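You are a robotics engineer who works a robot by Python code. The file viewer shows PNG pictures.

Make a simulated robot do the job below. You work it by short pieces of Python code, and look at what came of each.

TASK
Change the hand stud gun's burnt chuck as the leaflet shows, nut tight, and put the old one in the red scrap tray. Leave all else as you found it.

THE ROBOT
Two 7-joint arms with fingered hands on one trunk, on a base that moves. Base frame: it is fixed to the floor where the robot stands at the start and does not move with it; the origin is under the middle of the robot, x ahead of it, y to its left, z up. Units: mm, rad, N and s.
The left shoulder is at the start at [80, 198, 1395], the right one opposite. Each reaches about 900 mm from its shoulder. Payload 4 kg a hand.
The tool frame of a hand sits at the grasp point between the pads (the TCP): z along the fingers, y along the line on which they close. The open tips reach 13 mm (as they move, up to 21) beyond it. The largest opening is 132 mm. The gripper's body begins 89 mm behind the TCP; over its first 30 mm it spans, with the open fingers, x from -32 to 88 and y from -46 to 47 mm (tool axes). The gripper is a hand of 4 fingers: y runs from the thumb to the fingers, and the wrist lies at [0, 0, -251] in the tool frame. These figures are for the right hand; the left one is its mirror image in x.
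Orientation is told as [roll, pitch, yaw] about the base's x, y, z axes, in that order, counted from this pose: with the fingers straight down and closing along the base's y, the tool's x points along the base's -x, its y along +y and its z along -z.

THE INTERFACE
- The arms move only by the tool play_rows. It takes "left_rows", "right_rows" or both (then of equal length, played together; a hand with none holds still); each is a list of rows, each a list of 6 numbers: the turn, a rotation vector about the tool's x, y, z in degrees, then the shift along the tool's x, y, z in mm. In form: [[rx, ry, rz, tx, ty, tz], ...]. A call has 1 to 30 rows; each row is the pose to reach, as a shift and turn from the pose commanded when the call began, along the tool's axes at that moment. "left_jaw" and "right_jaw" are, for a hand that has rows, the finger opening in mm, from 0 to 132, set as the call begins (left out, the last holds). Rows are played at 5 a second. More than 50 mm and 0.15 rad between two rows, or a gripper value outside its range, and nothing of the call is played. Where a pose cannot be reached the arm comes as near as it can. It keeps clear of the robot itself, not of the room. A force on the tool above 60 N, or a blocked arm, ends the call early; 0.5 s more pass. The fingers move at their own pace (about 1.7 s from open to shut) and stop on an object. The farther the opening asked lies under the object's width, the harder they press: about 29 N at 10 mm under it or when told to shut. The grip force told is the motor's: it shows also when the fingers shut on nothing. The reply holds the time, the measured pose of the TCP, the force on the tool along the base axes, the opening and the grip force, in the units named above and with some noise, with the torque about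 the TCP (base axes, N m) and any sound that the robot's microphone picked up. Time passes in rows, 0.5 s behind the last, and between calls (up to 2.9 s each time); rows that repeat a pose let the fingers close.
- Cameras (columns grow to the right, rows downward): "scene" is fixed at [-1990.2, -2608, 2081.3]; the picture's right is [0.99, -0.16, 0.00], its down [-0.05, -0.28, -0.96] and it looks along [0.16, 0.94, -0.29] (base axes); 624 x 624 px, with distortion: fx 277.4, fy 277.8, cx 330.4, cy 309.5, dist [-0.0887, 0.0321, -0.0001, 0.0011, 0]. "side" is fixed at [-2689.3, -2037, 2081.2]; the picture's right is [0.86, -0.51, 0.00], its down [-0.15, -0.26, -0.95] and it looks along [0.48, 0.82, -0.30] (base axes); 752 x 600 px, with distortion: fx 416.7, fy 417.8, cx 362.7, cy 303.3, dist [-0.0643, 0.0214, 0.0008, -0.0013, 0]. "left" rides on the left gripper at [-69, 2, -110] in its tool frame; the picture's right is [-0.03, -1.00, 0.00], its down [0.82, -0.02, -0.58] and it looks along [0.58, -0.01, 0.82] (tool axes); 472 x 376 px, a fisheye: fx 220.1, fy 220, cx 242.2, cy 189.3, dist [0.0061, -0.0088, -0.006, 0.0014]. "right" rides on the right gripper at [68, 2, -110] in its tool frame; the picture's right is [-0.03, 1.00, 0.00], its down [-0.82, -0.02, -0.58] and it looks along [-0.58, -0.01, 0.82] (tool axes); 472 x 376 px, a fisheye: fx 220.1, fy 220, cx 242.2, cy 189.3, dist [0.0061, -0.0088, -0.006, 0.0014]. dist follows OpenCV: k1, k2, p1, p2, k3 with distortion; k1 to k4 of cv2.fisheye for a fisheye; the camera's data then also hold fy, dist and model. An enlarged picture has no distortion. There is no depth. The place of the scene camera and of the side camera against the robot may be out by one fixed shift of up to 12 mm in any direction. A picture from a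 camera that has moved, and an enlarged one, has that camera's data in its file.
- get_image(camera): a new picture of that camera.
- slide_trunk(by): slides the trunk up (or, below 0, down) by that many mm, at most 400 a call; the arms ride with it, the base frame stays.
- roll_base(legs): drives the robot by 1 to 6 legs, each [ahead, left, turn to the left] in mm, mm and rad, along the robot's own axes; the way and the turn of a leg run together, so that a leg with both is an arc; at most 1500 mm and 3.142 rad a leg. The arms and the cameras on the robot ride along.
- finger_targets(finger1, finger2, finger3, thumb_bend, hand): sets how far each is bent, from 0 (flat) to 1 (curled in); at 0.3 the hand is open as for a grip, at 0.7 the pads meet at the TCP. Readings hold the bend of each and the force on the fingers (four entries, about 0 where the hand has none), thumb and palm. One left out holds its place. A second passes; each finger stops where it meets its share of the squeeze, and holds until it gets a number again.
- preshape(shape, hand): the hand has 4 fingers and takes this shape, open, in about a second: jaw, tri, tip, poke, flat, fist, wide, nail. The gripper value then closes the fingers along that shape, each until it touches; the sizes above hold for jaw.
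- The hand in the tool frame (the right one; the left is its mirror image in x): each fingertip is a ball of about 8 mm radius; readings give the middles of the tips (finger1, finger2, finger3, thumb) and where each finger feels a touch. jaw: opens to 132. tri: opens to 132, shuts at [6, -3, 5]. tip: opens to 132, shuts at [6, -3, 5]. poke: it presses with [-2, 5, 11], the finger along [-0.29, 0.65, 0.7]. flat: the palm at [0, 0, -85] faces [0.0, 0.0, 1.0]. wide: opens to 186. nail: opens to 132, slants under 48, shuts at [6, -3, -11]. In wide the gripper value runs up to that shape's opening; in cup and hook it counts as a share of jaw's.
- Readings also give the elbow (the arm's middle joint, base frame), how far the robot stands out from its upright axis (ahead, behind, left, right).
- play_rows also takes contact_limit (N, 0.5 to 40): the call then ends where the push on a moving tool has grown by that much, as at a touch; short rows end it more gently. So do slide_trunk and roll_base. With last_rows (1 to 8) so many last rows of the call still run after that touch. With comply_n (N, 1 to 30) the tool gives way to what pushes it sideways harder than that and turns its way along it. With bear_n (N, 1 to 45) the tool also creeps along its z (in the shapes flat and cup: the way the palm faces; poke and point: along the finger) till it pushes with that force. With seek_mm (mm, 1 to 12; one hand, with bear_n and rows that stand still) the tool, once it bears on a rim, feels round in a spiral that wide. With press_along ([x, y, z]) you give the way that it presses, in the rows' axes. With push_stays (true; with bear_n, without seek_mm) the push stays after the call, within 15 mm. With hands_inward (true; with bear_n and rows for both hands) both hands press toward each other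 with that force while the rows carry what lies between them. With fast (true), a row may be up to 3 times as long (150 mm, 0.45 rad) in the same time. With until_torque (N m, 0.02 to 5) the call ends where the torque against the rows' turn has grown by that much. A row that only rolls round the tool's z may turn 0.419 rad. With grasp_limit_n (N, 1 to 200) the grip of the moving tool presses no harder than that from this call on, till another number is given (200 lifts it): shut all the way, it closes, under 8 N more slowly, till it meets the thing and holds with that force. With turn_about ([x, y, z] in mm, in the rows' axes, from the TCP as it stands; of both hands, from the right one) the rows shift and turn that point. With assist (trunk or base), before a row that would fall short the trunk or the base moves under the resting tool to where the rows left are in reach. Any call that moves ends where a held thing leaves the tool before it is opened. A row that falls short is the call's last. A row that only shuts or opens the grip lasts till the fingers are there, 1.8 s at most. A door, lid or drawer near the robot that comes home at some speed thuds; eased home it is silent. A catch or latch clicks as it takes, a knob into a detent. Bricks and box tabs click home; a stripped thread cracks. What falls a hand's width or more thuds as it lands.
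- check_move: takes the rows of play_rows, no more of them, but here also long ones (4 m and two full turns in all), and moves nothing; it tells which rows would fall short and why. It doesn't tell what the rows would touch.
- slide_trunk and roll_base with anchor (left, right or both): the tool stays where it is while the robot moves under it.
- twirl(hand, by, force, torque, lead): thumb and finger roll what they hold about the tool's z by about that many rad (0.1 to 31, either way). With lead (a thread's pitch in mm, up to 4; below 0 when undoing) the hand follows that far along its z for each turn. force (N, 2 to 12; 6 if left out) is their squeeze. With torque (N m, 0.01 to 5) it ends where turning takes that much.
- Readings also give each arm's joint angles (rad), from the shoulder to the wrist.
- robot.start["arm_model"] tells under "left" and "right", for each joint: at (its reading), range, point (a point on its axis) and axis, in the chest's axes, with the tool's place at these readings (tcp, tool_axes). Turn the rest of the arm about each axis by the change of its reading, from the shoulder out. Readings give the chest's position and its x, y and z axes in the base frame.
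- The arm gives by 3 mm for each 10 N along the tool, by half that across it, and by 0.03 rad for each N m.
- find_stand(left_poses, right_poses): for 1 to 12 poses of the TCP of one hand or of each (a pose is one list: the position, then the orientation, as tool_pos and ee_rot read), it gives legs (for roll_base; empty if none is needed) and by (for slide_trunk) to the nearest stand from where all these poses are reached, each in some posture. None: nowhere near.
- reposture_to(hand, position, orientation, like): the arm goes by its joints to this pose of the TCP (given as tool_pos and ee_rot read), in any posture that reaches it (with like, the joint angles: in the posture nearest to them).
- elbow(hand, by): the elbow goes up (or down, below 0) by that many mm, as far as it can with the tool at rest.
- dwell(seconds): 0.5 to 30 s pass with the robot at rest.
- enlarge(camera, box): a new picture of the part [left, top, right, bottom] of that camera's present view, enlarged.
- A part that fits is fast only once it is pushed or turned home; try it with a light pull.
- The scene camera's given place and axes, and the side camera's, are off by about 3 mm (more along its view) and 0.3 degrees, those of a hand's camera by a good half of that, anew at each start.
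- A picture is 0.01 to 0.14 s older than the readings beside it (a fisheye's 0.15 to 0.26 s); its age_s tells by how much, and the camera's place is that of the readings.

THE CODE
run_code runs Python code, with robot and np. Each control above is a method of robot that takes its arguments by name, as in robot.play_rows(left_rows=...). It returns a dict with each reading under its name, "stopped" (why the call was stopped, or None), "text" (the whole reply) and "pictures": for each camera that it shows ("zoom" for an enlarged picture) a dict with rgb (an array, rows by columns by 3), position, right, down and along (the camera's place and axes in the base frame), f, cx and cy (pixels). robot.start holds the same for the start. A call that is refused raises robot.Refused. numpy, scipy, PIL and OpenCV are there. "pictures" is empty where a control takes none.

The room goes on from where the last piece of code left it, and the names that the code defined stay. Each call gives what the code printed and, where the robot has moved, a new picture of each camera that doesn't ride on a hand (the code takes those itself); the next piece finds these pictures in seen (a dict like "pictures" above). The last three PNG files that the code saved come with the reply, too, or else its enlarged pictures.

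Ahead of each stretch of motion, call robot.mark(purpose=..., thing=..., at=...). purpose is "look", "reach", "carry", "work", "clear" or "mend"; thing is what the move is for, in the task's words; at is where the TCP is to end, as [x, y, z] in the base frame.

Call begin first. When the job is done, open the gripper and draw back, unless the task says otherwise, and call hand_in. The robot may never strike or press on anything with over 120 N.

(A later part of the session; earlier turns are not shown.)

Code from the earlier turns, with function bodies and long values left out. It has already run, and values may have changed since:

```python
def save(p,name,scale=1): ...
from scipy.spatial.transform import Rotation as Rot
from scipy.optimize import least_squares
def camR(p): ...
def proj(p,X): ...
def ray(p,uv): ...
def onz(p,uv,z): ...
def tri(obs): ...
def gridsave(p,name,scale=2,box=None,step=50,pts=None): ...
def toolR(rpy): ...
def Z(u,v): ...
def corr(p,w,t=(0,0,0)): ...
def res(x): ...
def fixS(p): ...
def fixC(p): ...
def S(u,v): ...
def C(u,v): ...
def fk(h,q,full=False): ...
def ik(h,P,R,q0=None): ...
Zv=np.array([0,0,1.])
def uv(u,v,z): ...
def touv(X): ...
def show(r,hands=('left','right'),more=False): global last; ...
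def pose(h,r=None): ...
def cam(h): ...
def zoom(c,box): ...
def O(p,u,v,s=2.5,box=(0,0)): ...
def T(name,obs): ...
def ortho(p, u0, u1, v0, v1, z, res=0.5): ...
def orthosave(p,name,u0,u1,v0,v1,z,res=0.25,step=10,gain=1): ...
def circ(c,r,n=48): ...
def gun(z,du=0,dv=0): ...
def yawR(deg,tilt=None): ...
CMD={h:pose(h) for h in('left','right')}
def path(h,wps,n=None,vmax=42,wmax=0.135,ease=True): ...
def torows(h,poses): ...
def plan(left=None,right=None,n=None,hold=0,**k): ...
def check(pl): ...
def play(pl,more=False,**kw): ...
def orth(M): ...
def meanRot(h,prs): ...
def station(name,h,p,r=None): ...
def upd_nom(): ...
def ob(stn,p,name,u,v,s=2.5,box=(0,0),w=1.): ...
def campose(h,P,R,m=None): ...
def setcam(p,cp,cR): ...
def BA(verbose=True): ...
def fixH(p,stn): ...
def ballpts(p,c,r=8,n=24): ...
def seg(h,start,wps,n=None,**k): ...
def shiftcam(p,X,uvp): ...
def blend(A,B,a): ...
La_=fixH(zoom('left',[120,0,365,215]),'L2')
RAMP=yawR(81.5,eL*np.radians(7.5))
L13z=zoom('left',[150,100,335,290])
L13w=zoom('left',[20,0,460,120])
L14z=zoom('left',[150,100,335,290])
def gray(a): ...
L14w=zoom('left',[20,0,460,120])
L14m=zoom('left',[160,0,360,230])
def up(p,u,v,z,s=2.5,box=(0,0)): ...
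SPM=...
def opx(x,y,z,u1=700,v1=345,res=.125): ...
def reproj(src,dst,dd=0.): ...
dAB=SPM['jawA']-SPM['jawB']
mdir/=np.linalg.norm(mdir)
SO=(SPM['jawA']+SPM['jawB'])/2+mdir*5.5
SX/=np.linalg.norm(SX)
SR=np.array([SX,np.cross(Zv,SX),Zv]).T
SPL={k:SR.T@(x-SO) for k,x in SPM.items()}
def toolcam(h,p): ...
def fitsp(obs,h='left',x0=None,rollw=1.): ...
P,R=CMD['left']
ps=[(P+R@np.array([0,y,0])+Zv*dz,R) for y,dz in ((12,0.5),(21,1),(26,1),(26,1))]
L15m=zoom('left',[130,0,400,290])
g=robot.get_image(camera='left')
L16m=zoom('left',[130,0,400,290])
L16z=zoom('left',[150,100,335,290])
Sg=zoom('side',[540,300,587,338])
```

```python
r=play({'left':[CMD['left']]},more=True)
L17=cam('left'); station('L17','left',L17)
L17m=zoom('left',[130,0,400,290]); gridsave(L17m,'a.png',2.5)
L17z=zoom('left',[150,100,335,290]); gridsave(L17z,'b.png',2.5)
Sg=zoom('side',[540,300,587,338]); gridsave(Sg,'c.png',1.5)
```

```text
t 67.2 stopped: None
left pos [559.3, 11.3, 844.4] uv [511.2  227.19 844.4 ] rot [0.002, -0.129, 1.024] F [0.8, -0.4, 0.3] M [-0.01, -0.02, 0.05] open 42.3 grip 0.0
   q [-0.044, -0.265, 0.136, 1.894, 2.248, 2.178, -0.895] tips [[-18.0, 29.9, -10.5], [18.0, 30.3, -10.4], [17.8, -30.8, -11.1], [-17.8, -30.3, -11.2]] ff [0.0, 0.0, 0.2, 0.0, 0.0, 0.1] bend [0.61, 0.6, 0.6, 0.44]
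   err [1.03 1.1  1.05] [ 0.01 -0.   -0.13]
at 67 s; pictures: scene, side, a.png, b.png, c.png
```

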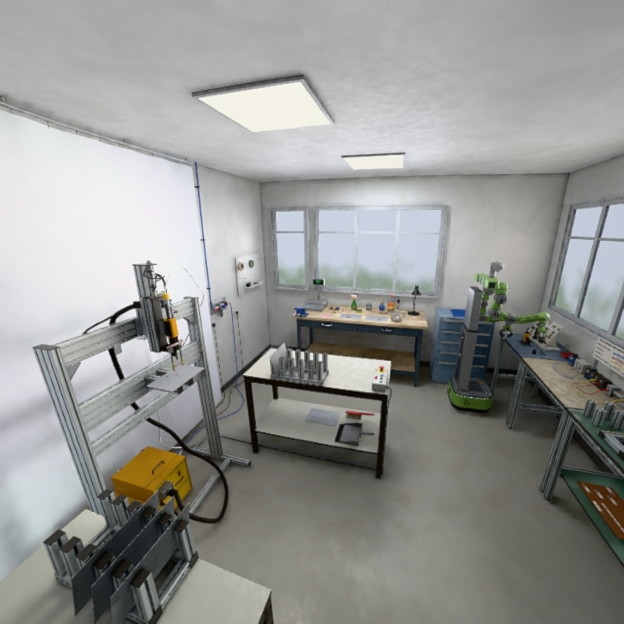

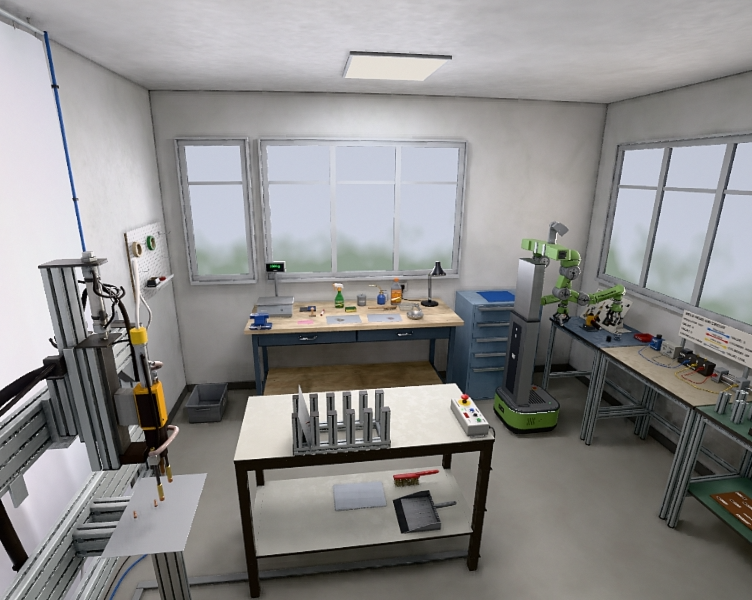

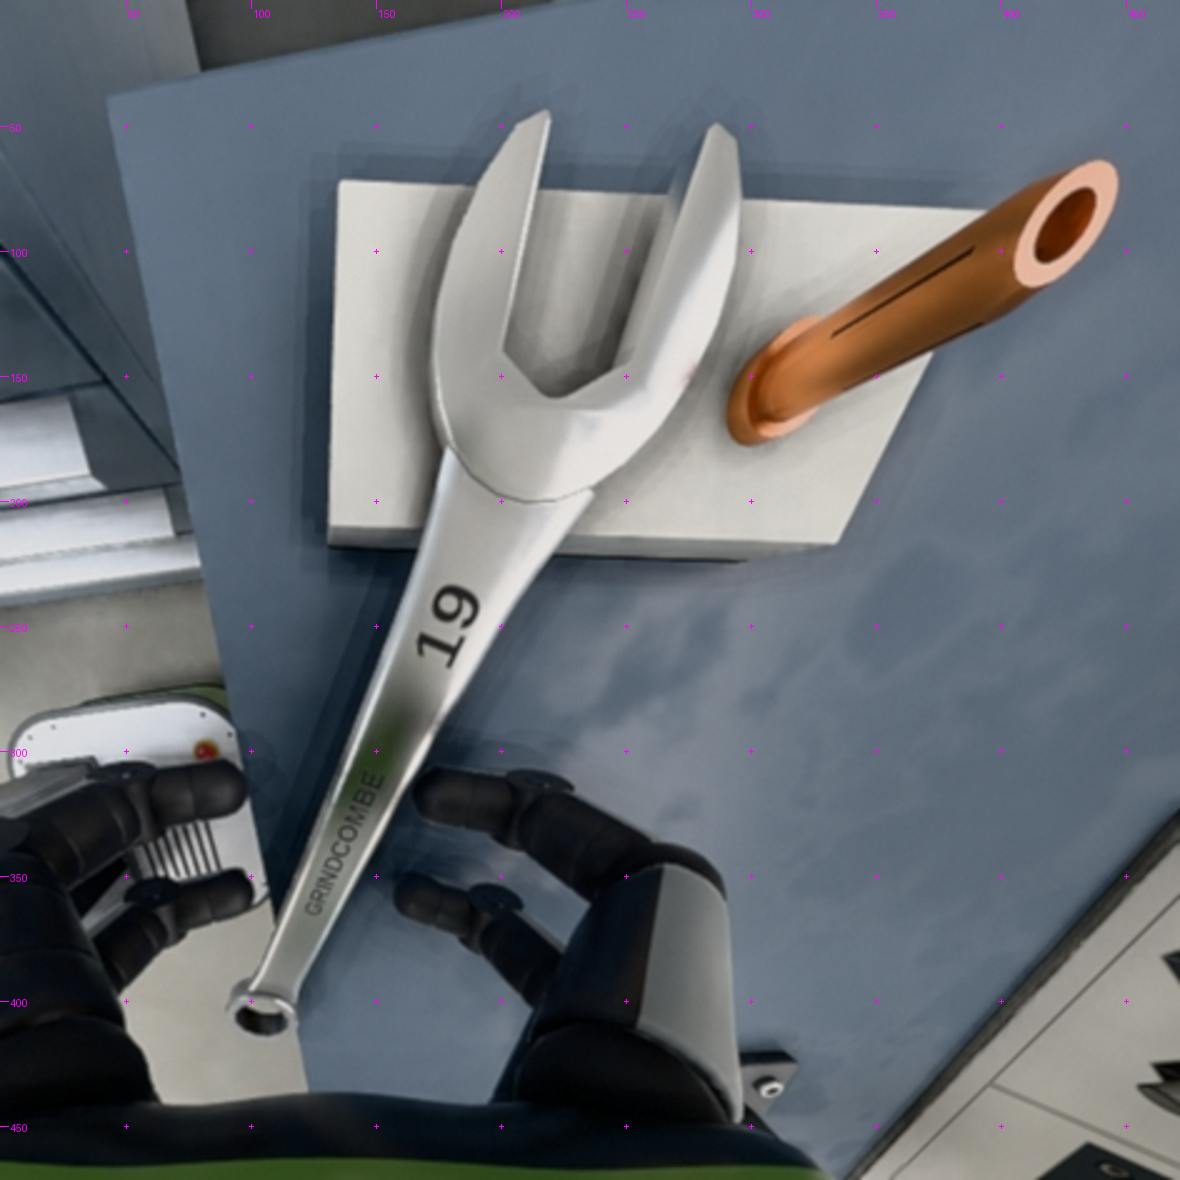

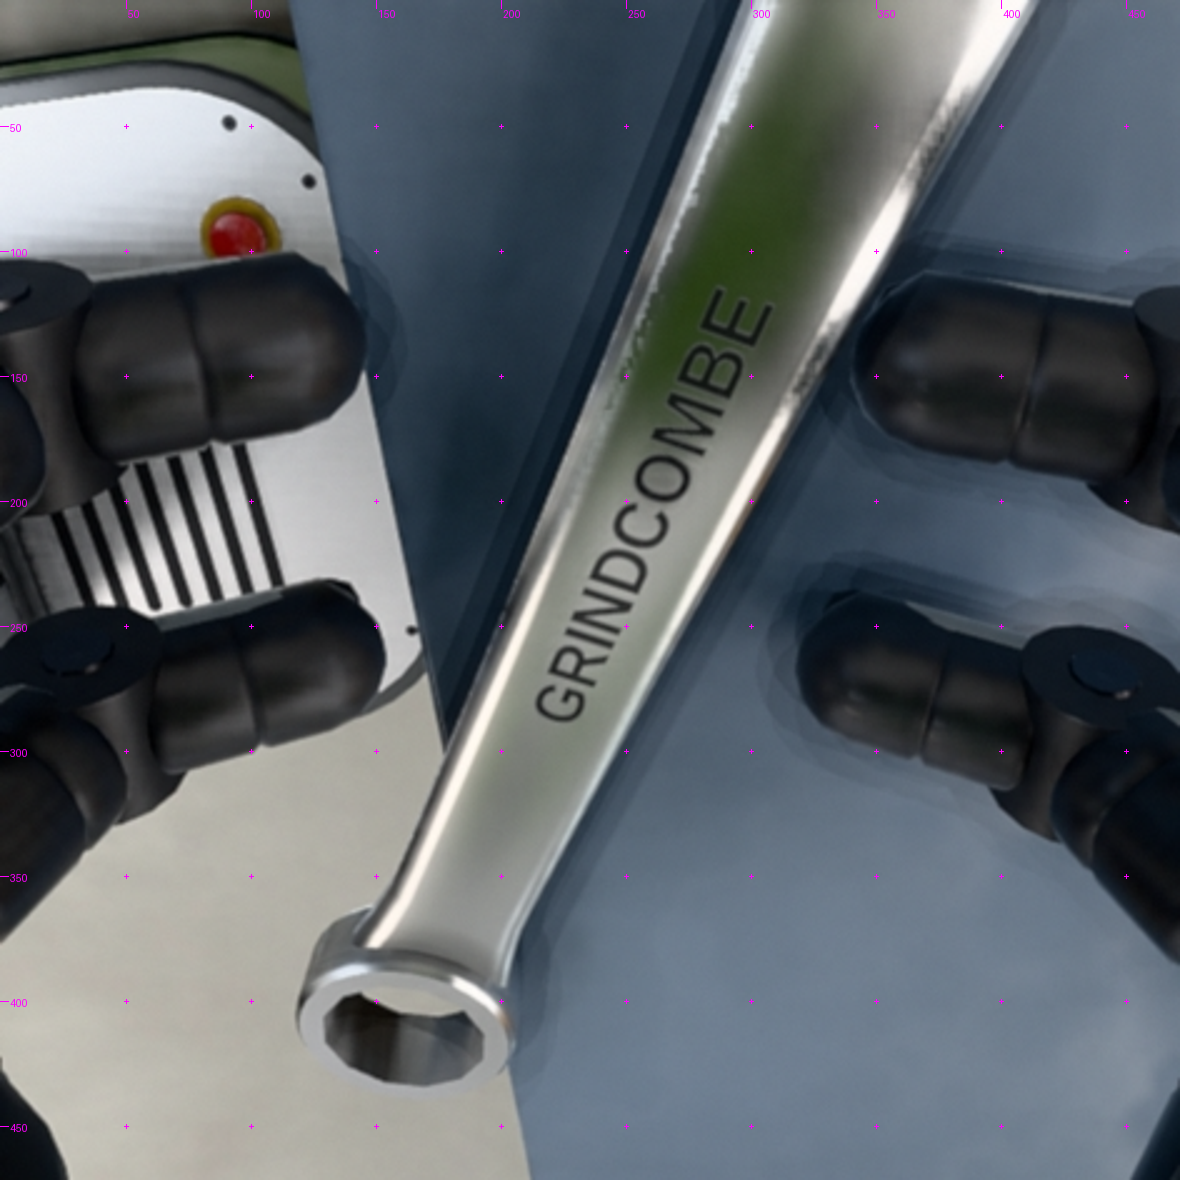

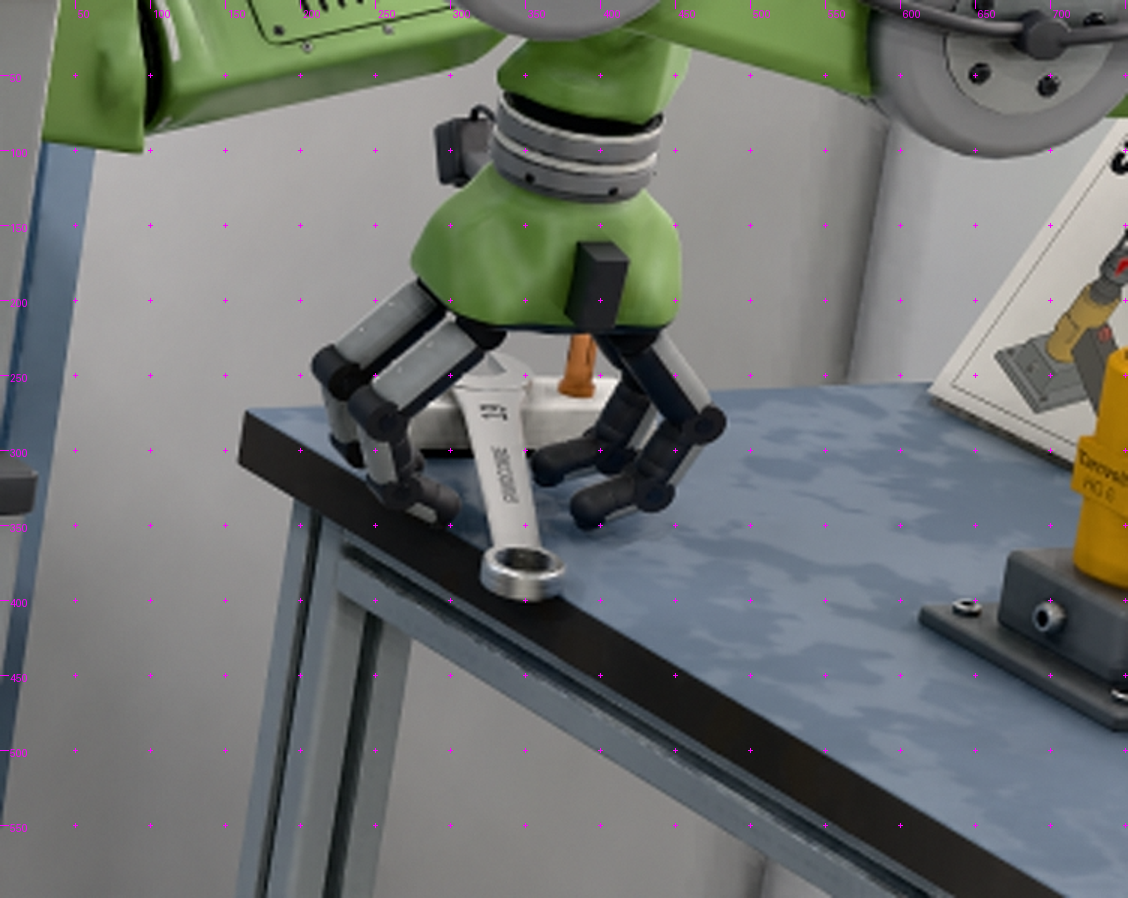

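```python
A17=fitsp([(L17m,'jawA',632,363),(L17m,'jawB',503,350),(L17m,'tipB',549,110),(L17m,'tipA',715,123),(L17m,'neck',595,491),(L17m,'oneA',465,638),(L17m,'oneB',449,668),(L17m,'nine',463,585),(L17z,'E',774,306),(L17z,'G',556,721),(L17z,'ring',404,1036)])
P,R=uv(511.0,227.0,844.2),pose('left')[1]
So,SRb=P+R@A17[0],R@A17[1]
print('mouth',touv(So),'X',touv(SRb[:,0])*100,'Z',touv(SRb[:,2])*100)
def spgrip(So,SRb,L=102,ztop=-14.5):
    Rt=SRb@np.array([[-1,0,0],[0,1,0],[0,0,-1.]]).T
    return So+SRb@np.array([-L,-3.6,-0.35])-Rt@np.array([0,0,ztop]),Rt
tg=spgrip(So,SRb); print(touv(tg[0]),np.degrees(Rot.from_matrix(tg[1]@R.T).as_rotvec()))
for sx in(-18,18):
    for sy in(-35,-16,16,35): print(sx,sy,touv(tg[0]+tg[1]@np.array([sx,sy,-2.5])))
```

```text
origin [-99.83 -33.68 -15.67] rot deg [ 4.01  0.01 18.58] res [-1.45 -0.47 -1.04  0.97  1.88  0.85  0.01 -2.01 -0.24  1.83 -0.63  0.28  0.2   0.48 -0.13  1.75  1.22 -1.11 -1.54 -1.73  0.68  1.64  0.07]
  shank top at x=-18: [-21.12 -11.04 -14.66]
  shank top at x=18: [ 13.01   0.42 -14.26]
mouth [558.71 317.93 872.51] X [45.41 88.11 13.23] Z [ -8.33 -10.59  99.09]
[516.82 227.97 844.4 ] [ -0.86  -1.33 -18.95]
-18 -35 [555.84 227.43 850.14]
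-18 -16 [538.98 236.19 849.66]
-18 16 [510.6  250.94 848.85]
-18 35 [493.74 259.7  848.37]
18 -35 [539.49 195.71 845.38]
18 -16 [522.64 204.47 844.9 ]
18 16 [494.25 219.22 844.09]
18 35 [477.4  227.98 843.61]
at 67 s; pictures: none, as the robot has not moved
```

```python
CMD['left']=(P,R)
robot.mark(purpose='reach',thing='spanner',at=list(tg[0]))
r=play(plan(left=[tg],n=5,hold=1),left_jaw=36,more=True)
L18m=zoom('left',[150,0,345,215]); gridsave(L18m,'a.png',2.5)
L18z=zoom('left',[150,100,335,290]); gridsave(L18z,'b.png',2.5)
```

```text
t 68.6 stopped: None
left pos [564.4, 9.6, 844.4] uv [516.56 227.6  844.4 ] rot [-0.023, -0.14, 0.701] F [0.1, -0.2, 0.3] M [-0.03, 0.02, 0.01] open 34.4 grip 0.0
   q [-0.03, -0.3, 0.143, 1.916, 2.33, 2.063, -1.161] tips [[-17.8, 26.4, -11.2], [17.8, 25.9, -11.4], [17.9, -26.0, -9.3], [-19.5, -26.7, -11.5]] ff [0.0, 0.0, 0.0, 0.0, 0.0, 0.0] bend [0.64, 0.64, 0.63, 0.48]
   err [-0.26 -0.37  0.  ] [ 0.38 -0.23  0.25]
at 69 s; pictures: scene, side, a.png, b.png
```

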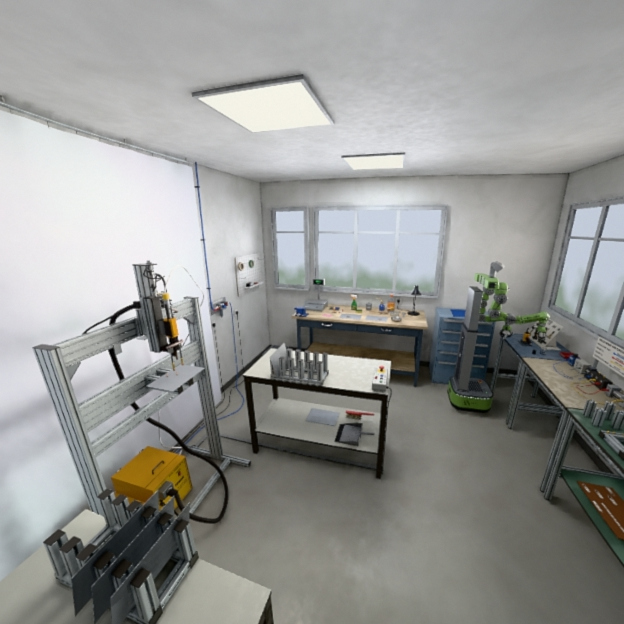

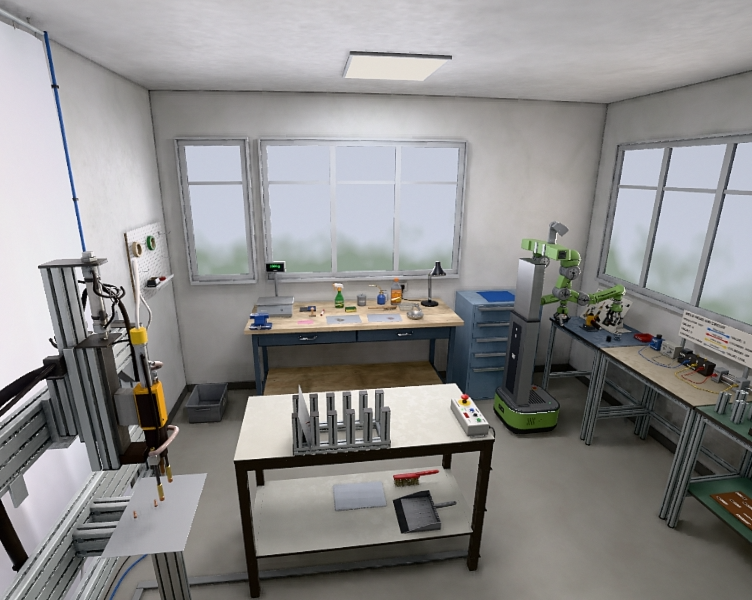

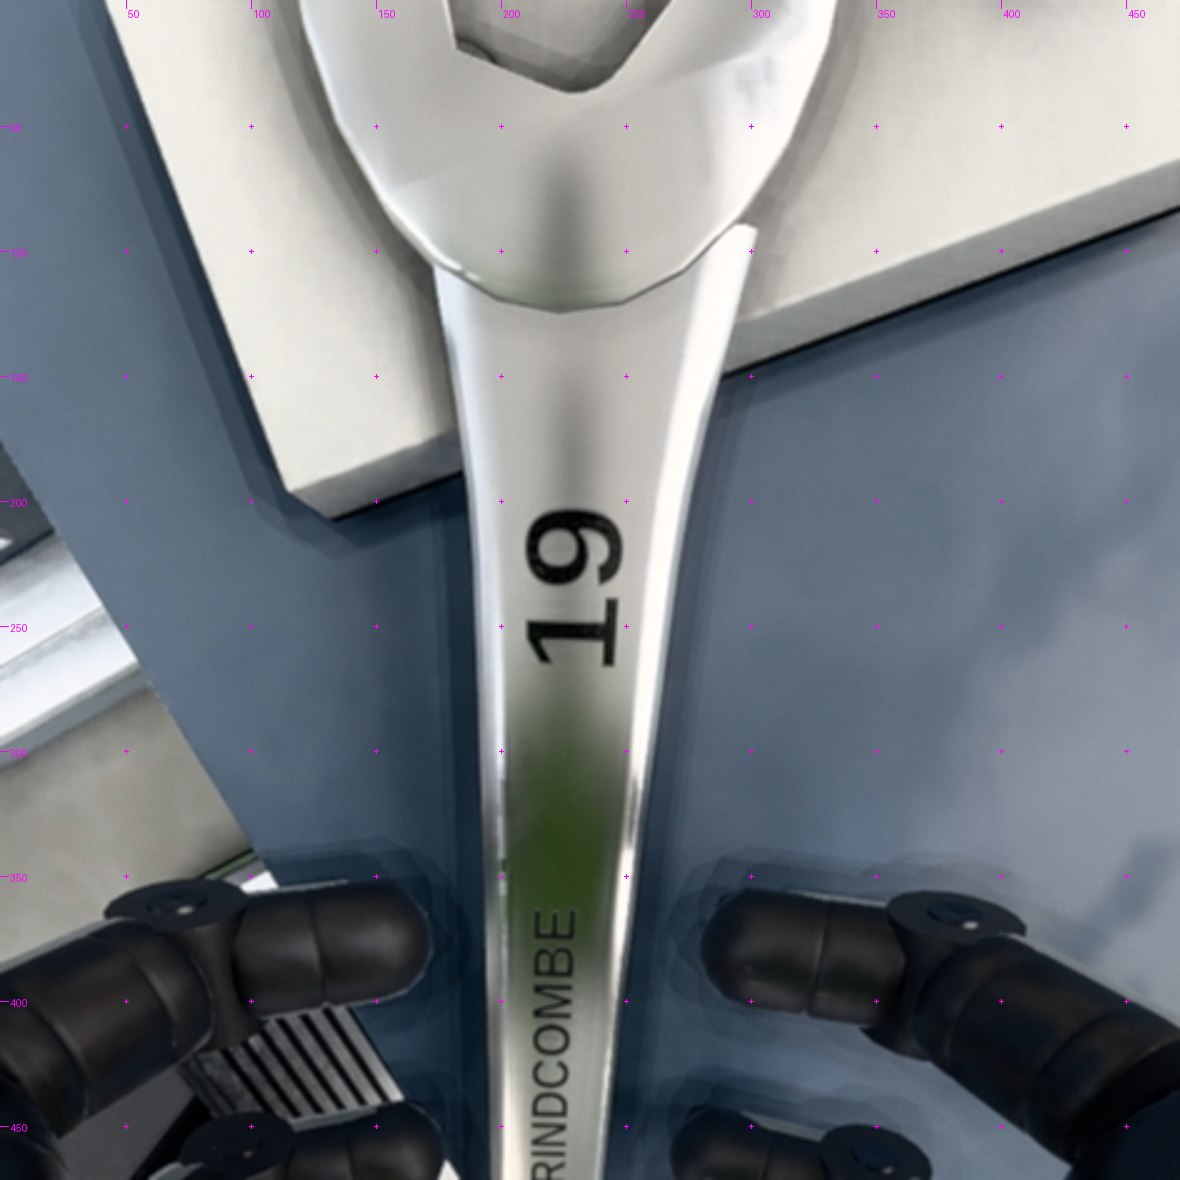

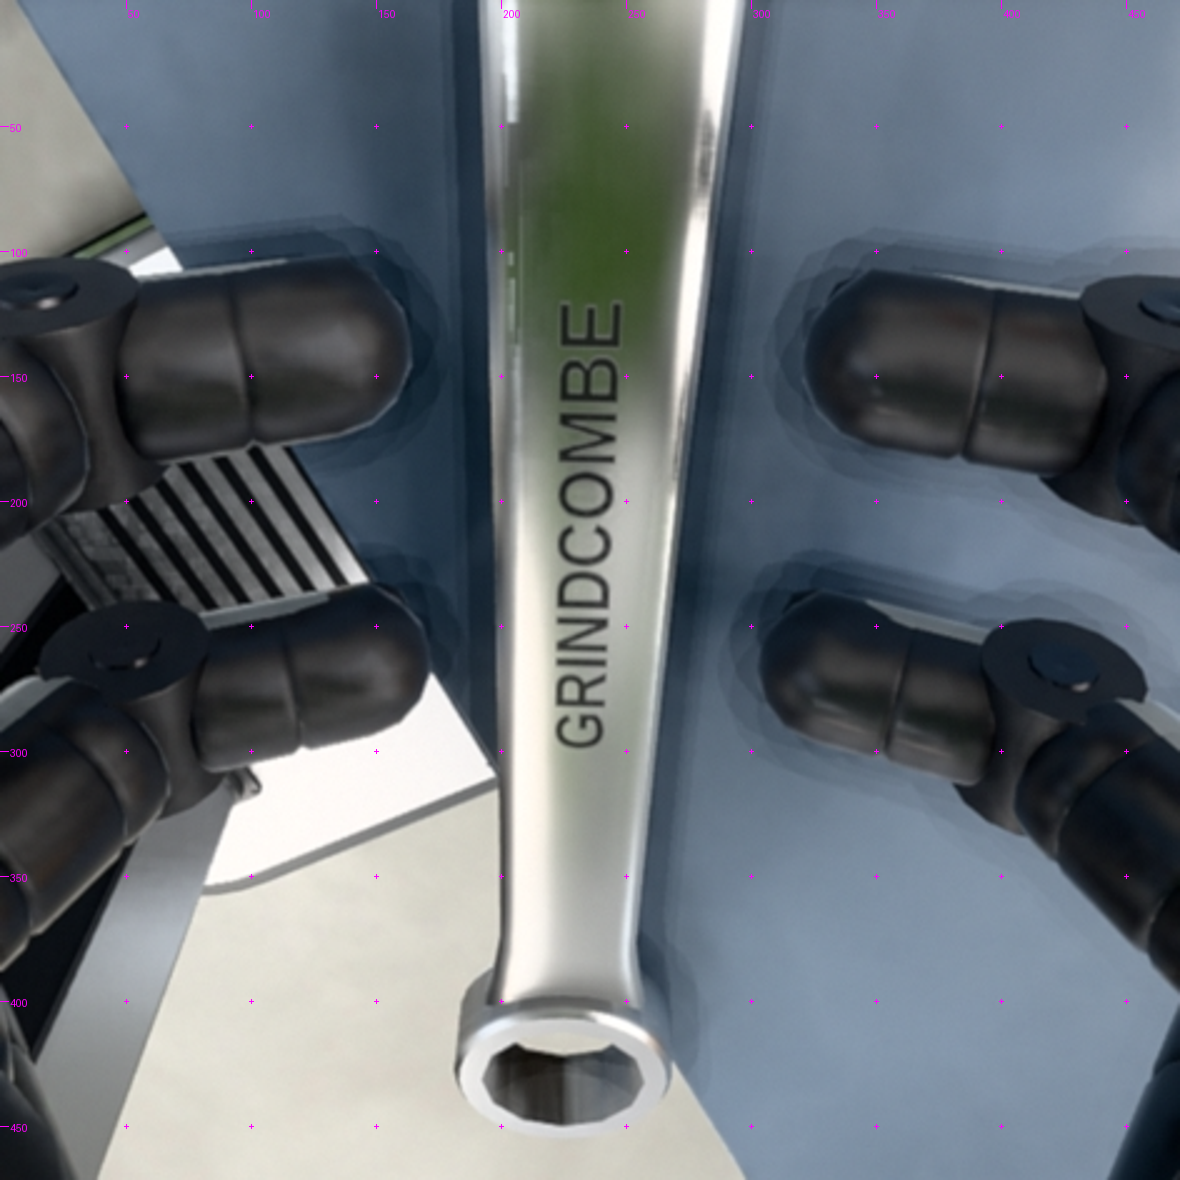

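```python
A18=fitsp([(L18m,'jawB',457,48),(L18m,'neck',757,230),(L18m,'oneA',618,599),(L18m,'oneB',614,667),(L18m,'nine',577,508),(L18z,'E',621,303),(L18z,'G',579,749),(L18z,'ring',562,1078)],rollw=30)
zt=(A18[0]+A18[1]@np.array([-102,-3.6,-.35]))
print(zt)
if abs(zt[2]+14.3)<1.2:
    r=play({'left':[CMD['left']]},left_jaw=0,grasp_limit_n=6,more=True)
    L19z=zoom('left',[150,100,335,290]); gridsave(L19z,'b.png',2.5)
```

```text
origin [-101.87    2.51  -14.89] rot deg [-0.7   0.11  0.93] res [-0.5  -0.26  0.93 -0.19 -0.77  0.92 -0.09  0.44 -0.9   0.92  1.71 -0.98 -0.62 -1.56 -0.15  1.17 -0.36]
  shank top at x=-18: [-17.95   0.27 -14.67]
  shank top at x=18: [ 18.04   0.85 -14.75]
[  0.18   0.56 -14.71]
t 70.5 stopped: None
left pos [564.4, 9.6, 844.0] uv [516.56 227.6  844.  ] rot [-0.023, -0.138, 0.701] F [0.0, -0.6, 0.6] M [0.02, 0.01, -0.01] open 15.2 grip 6.5
   q [-0.03, -0.3, 0.143, 1.916, 2.332, 2.061, -1.159] tips [[-18.3, 13.9, -11.2], [17.9, 14.2, -10.6], [17.9, -14.8, -10.5], [-19.1, -16.2, -10.6]] ff [4.8, 5.1, 5.8, 0.0, 3.8, 0.0] bend [0.72, 0.71, 0.71, 0.55]
  | left_touch: [[-18.2, 8.8, -11.4], [17.5, 9.5, -10.8], [18.2, -9.3, -10.8], [-18.7, -9.5, -11.0]]
   err [-0.26 -0.37 -0.4 ] [ 0.3  -0.14  0.25]
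at 70 s; pictures: scene, side, b.png
```

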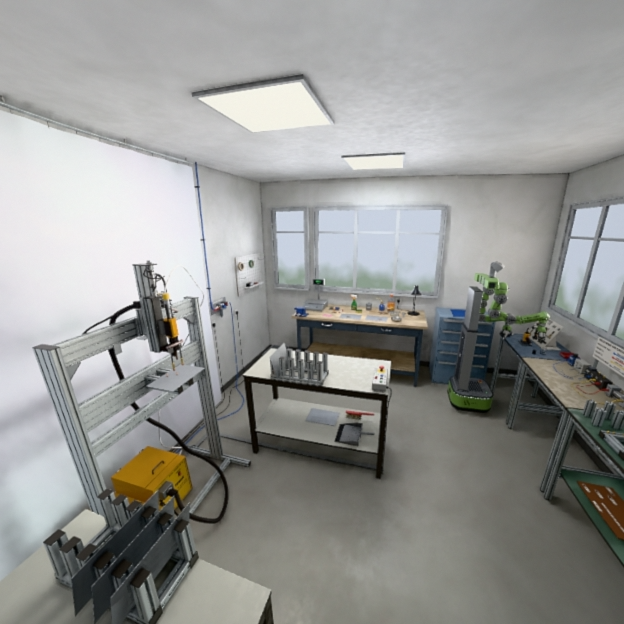

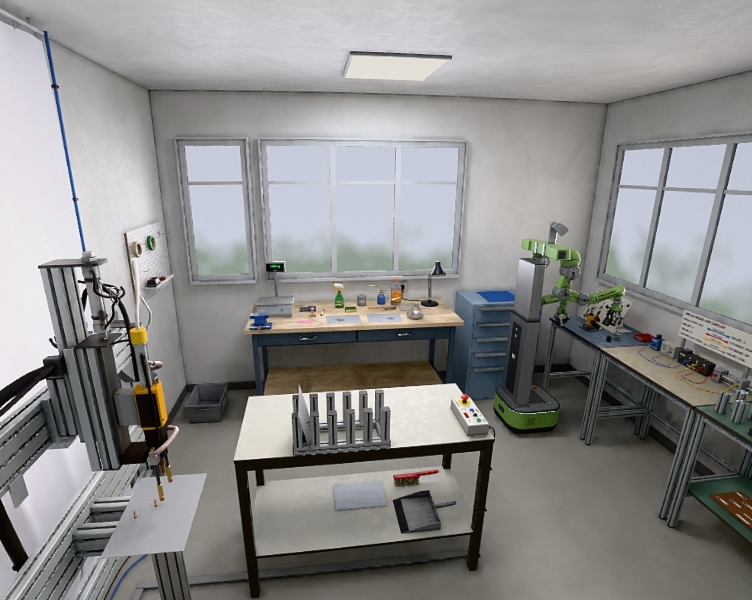

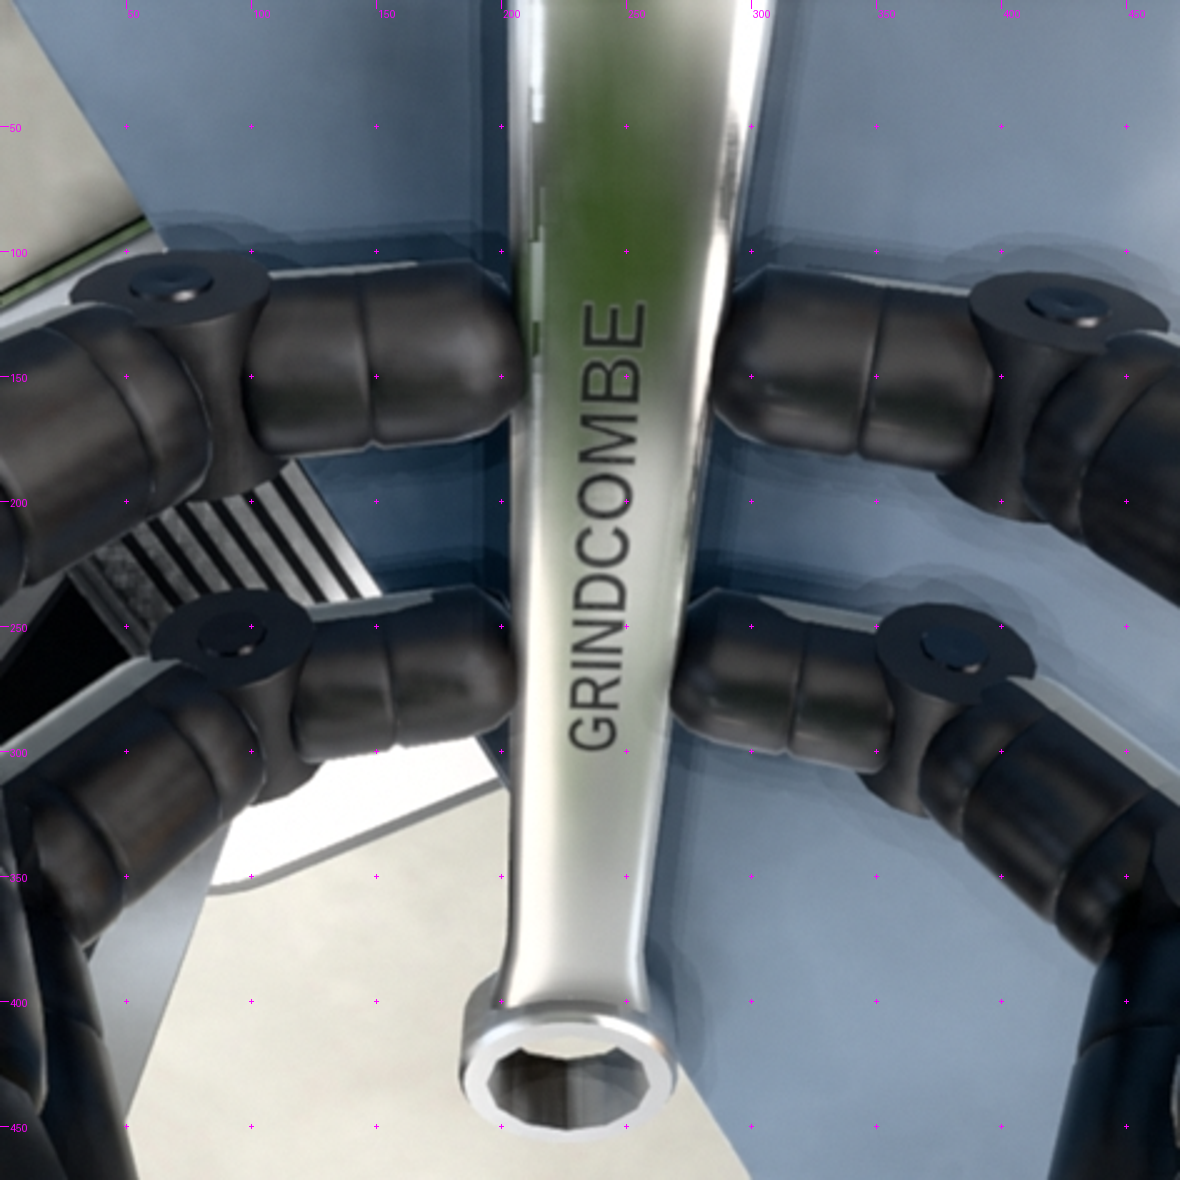

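```python
def slipz(r,h='left'):
    t=np.array(r[h+'_fingertips']); c=r.get(h+'_touch'); 
    try: return float(np.mean(np.array(c,float)[:,2]-t[:,2]))
    except Exception as e: return c
r=play({'left':[CMD['left']]*2},left_jaw=0,grasp_limit_n=12,more=True); s=slipz(r); print('dz',s)
if isinstance(s,float) and abs(s)<1.2:
    r=play({'left':[CMD['left']]*2},left_jaw=0,grasp_limit_n=20,more=True); print('dz',slipz(r))
L20z=zoom('left',[150,100,335,290]); gridsave(L20z,'b.png',2.5)
```

```text
t 71.2 stopped: None
left pos [564.6, 9.5, 844.1] uv [516.79 227.58 844.1 ] rot [-0.023, -0.14, 0.701] F [0.2, 0.6, 0.4] M [0.04, -0.02, 0.01] open 14.4 grip 11.9
   q [-0.03, -0.3, 0.143, 1.916, 2.332, 2.061, -1.159] tips [[-18.3, 13.9, -11.2], [17.9, 13.5, -12.3], [17.7, -13.6, -11.5], [-19.5, -14.7, -12.5]] ff [8.8, 9.9, 10.2, 0.1, 8.3, 0.1] bend [0.72, 0.72, 0.72, 0.55]
  | left_touch: [[-18.2, 8.4, -13.0], [17.4, 8.9, -11.8], [18.0, -8.5, -12.4], [-19.0, -9.5, -11.7]]
   err [-0.04 -0.39 -0.3 ] [ 0.38 -0.23  0.25]
dz -0.3500000000000001
t 72.1 stopped: None
left pos [564.9, 9.3, 843.4] uv [517.14 227.51 843.4 ] rot [-0.023, -0.138, 0.701] F [0.5, -0.3, -0.1] M [-0.03, 0.05, -0.01] open 2.7 grip 0.1
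   q [-0.03, -0.3, 0.141, 1.915, 2.332, 2.061, -1.159] tips [[-17.6, 3.3, -14.2], [18.5, 6.3, -13.4], [18.0, -5.1, -14.0], [-19.1, -7.5, -13.7]] ff [0.1, 0.0, 0.0, 0.1, 0.1, 0.0] bend [0.77, 0.76, 0.77, 0.9]
   err [ 0.32 -0.46 -1.  ] [ 0.3  -0.14  0.25]
dz None
at 72 s; pictures: scene, side, b.png
```

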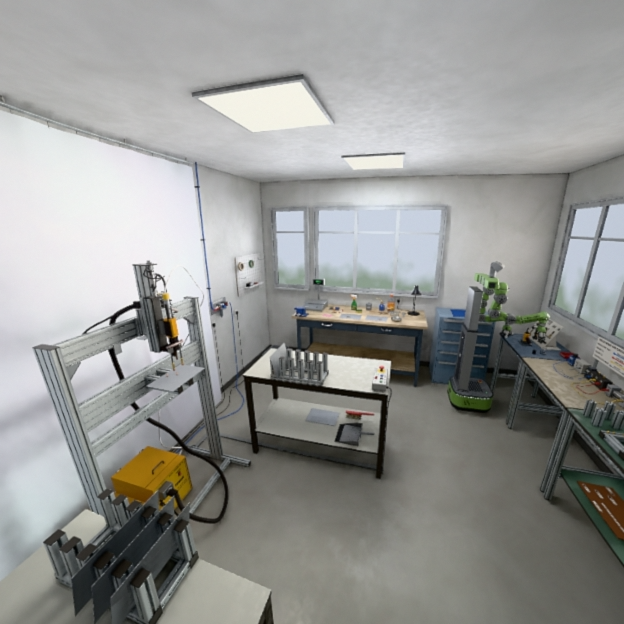

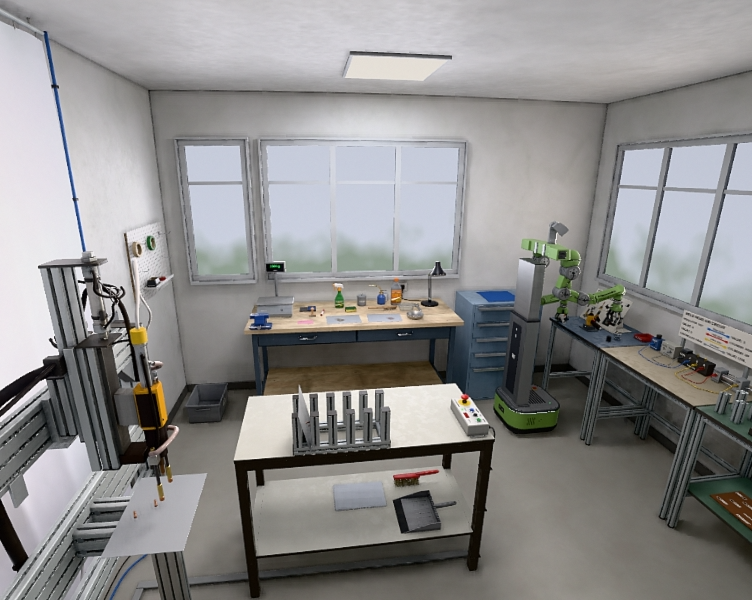

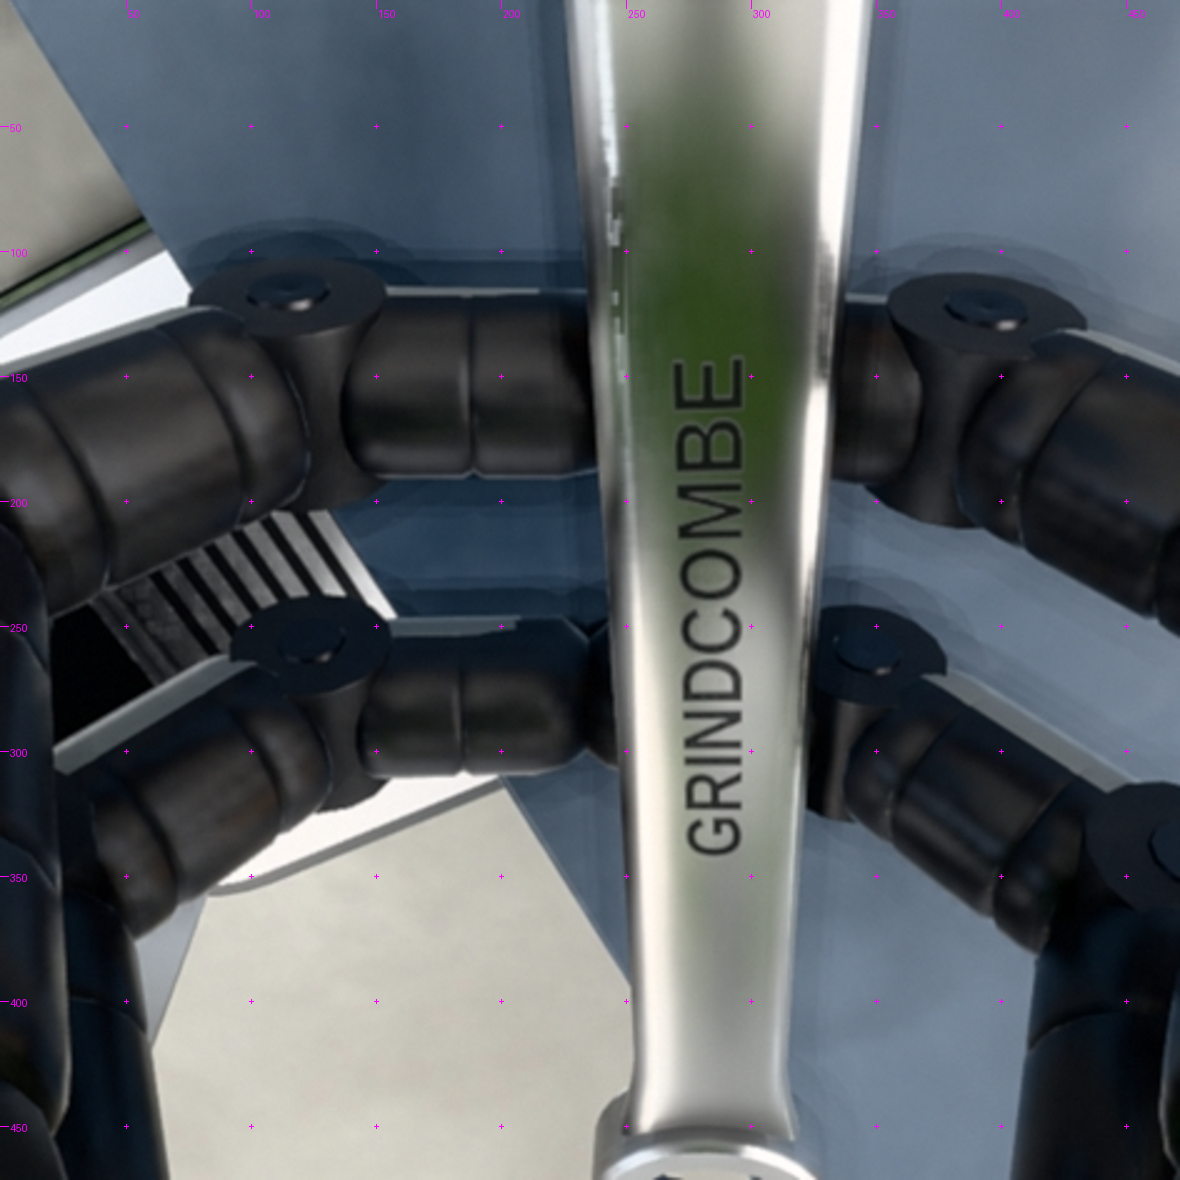

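```python
robot.mark(purpose='mend',thing='spanner',at=list(uv(532,218.6,843.8)))
CMD['left']=(uv(516.8,227.6,843.9),pose('left')[1])
r=play(plan(left=[(uv(532,218.6,843.8),RAMP)],n=6),more=False)
r=play({'left':[CMD['left']]},left_jaw=44,more=True)
L21m=zoom('left',[130,0,400,290]); gridsave(L21m,'a.png',2.5)
L21z=zoom('left',[150,100,335,290]); gridsave(L21z,'b.png',2.5)
Sg=zoom('side',[540,300,587,338]); gridsave(Sg,'c.png',1.5)
```

```text
t 73.6 stopped: None
left pos [575.9, -5.5, 845.0] uv [533.02 218.13 845.  ] rot [-0.004, -0.125, 1.024] F [-0.7, -0.1, 0.0] M [-0.03, 0.02, -0.04] open 0.1 grip 20.0
   err [ 1.02 -0.47  1.2 ] [-0.41 -0.02 -0.05]
t 75.1 stopped: None
left pos [576.1, -4.6, 845.3] uv [532.85 219.04 845.3 ] rot [-0.004, -0.127, 1.023] F [-0.2, 0.3, 0.3] M [0.0, 0.01, -0.04] open 38.8 grip 0.0
   q [-0.063, -0.208, 0.148, 1.831, 2.248, 2.182, -0.88] tips [[-18.3, 23.0, -12.4], [17.8, 24.1, -12.1], [17.6, -24.8, -11.8], [-17.6, -28.8, -9.9]] ff [0.0, 0.1, 0.1, 0.0, 0.1, 0.0] bend [0.66, 0.66, 0.64, 0.47]
   err [0.85 0.44 1.5 ] [-0.31 -0.08 -0.11]
at 75 s; pictures: scene, side, a.png, b.png, c.png
```

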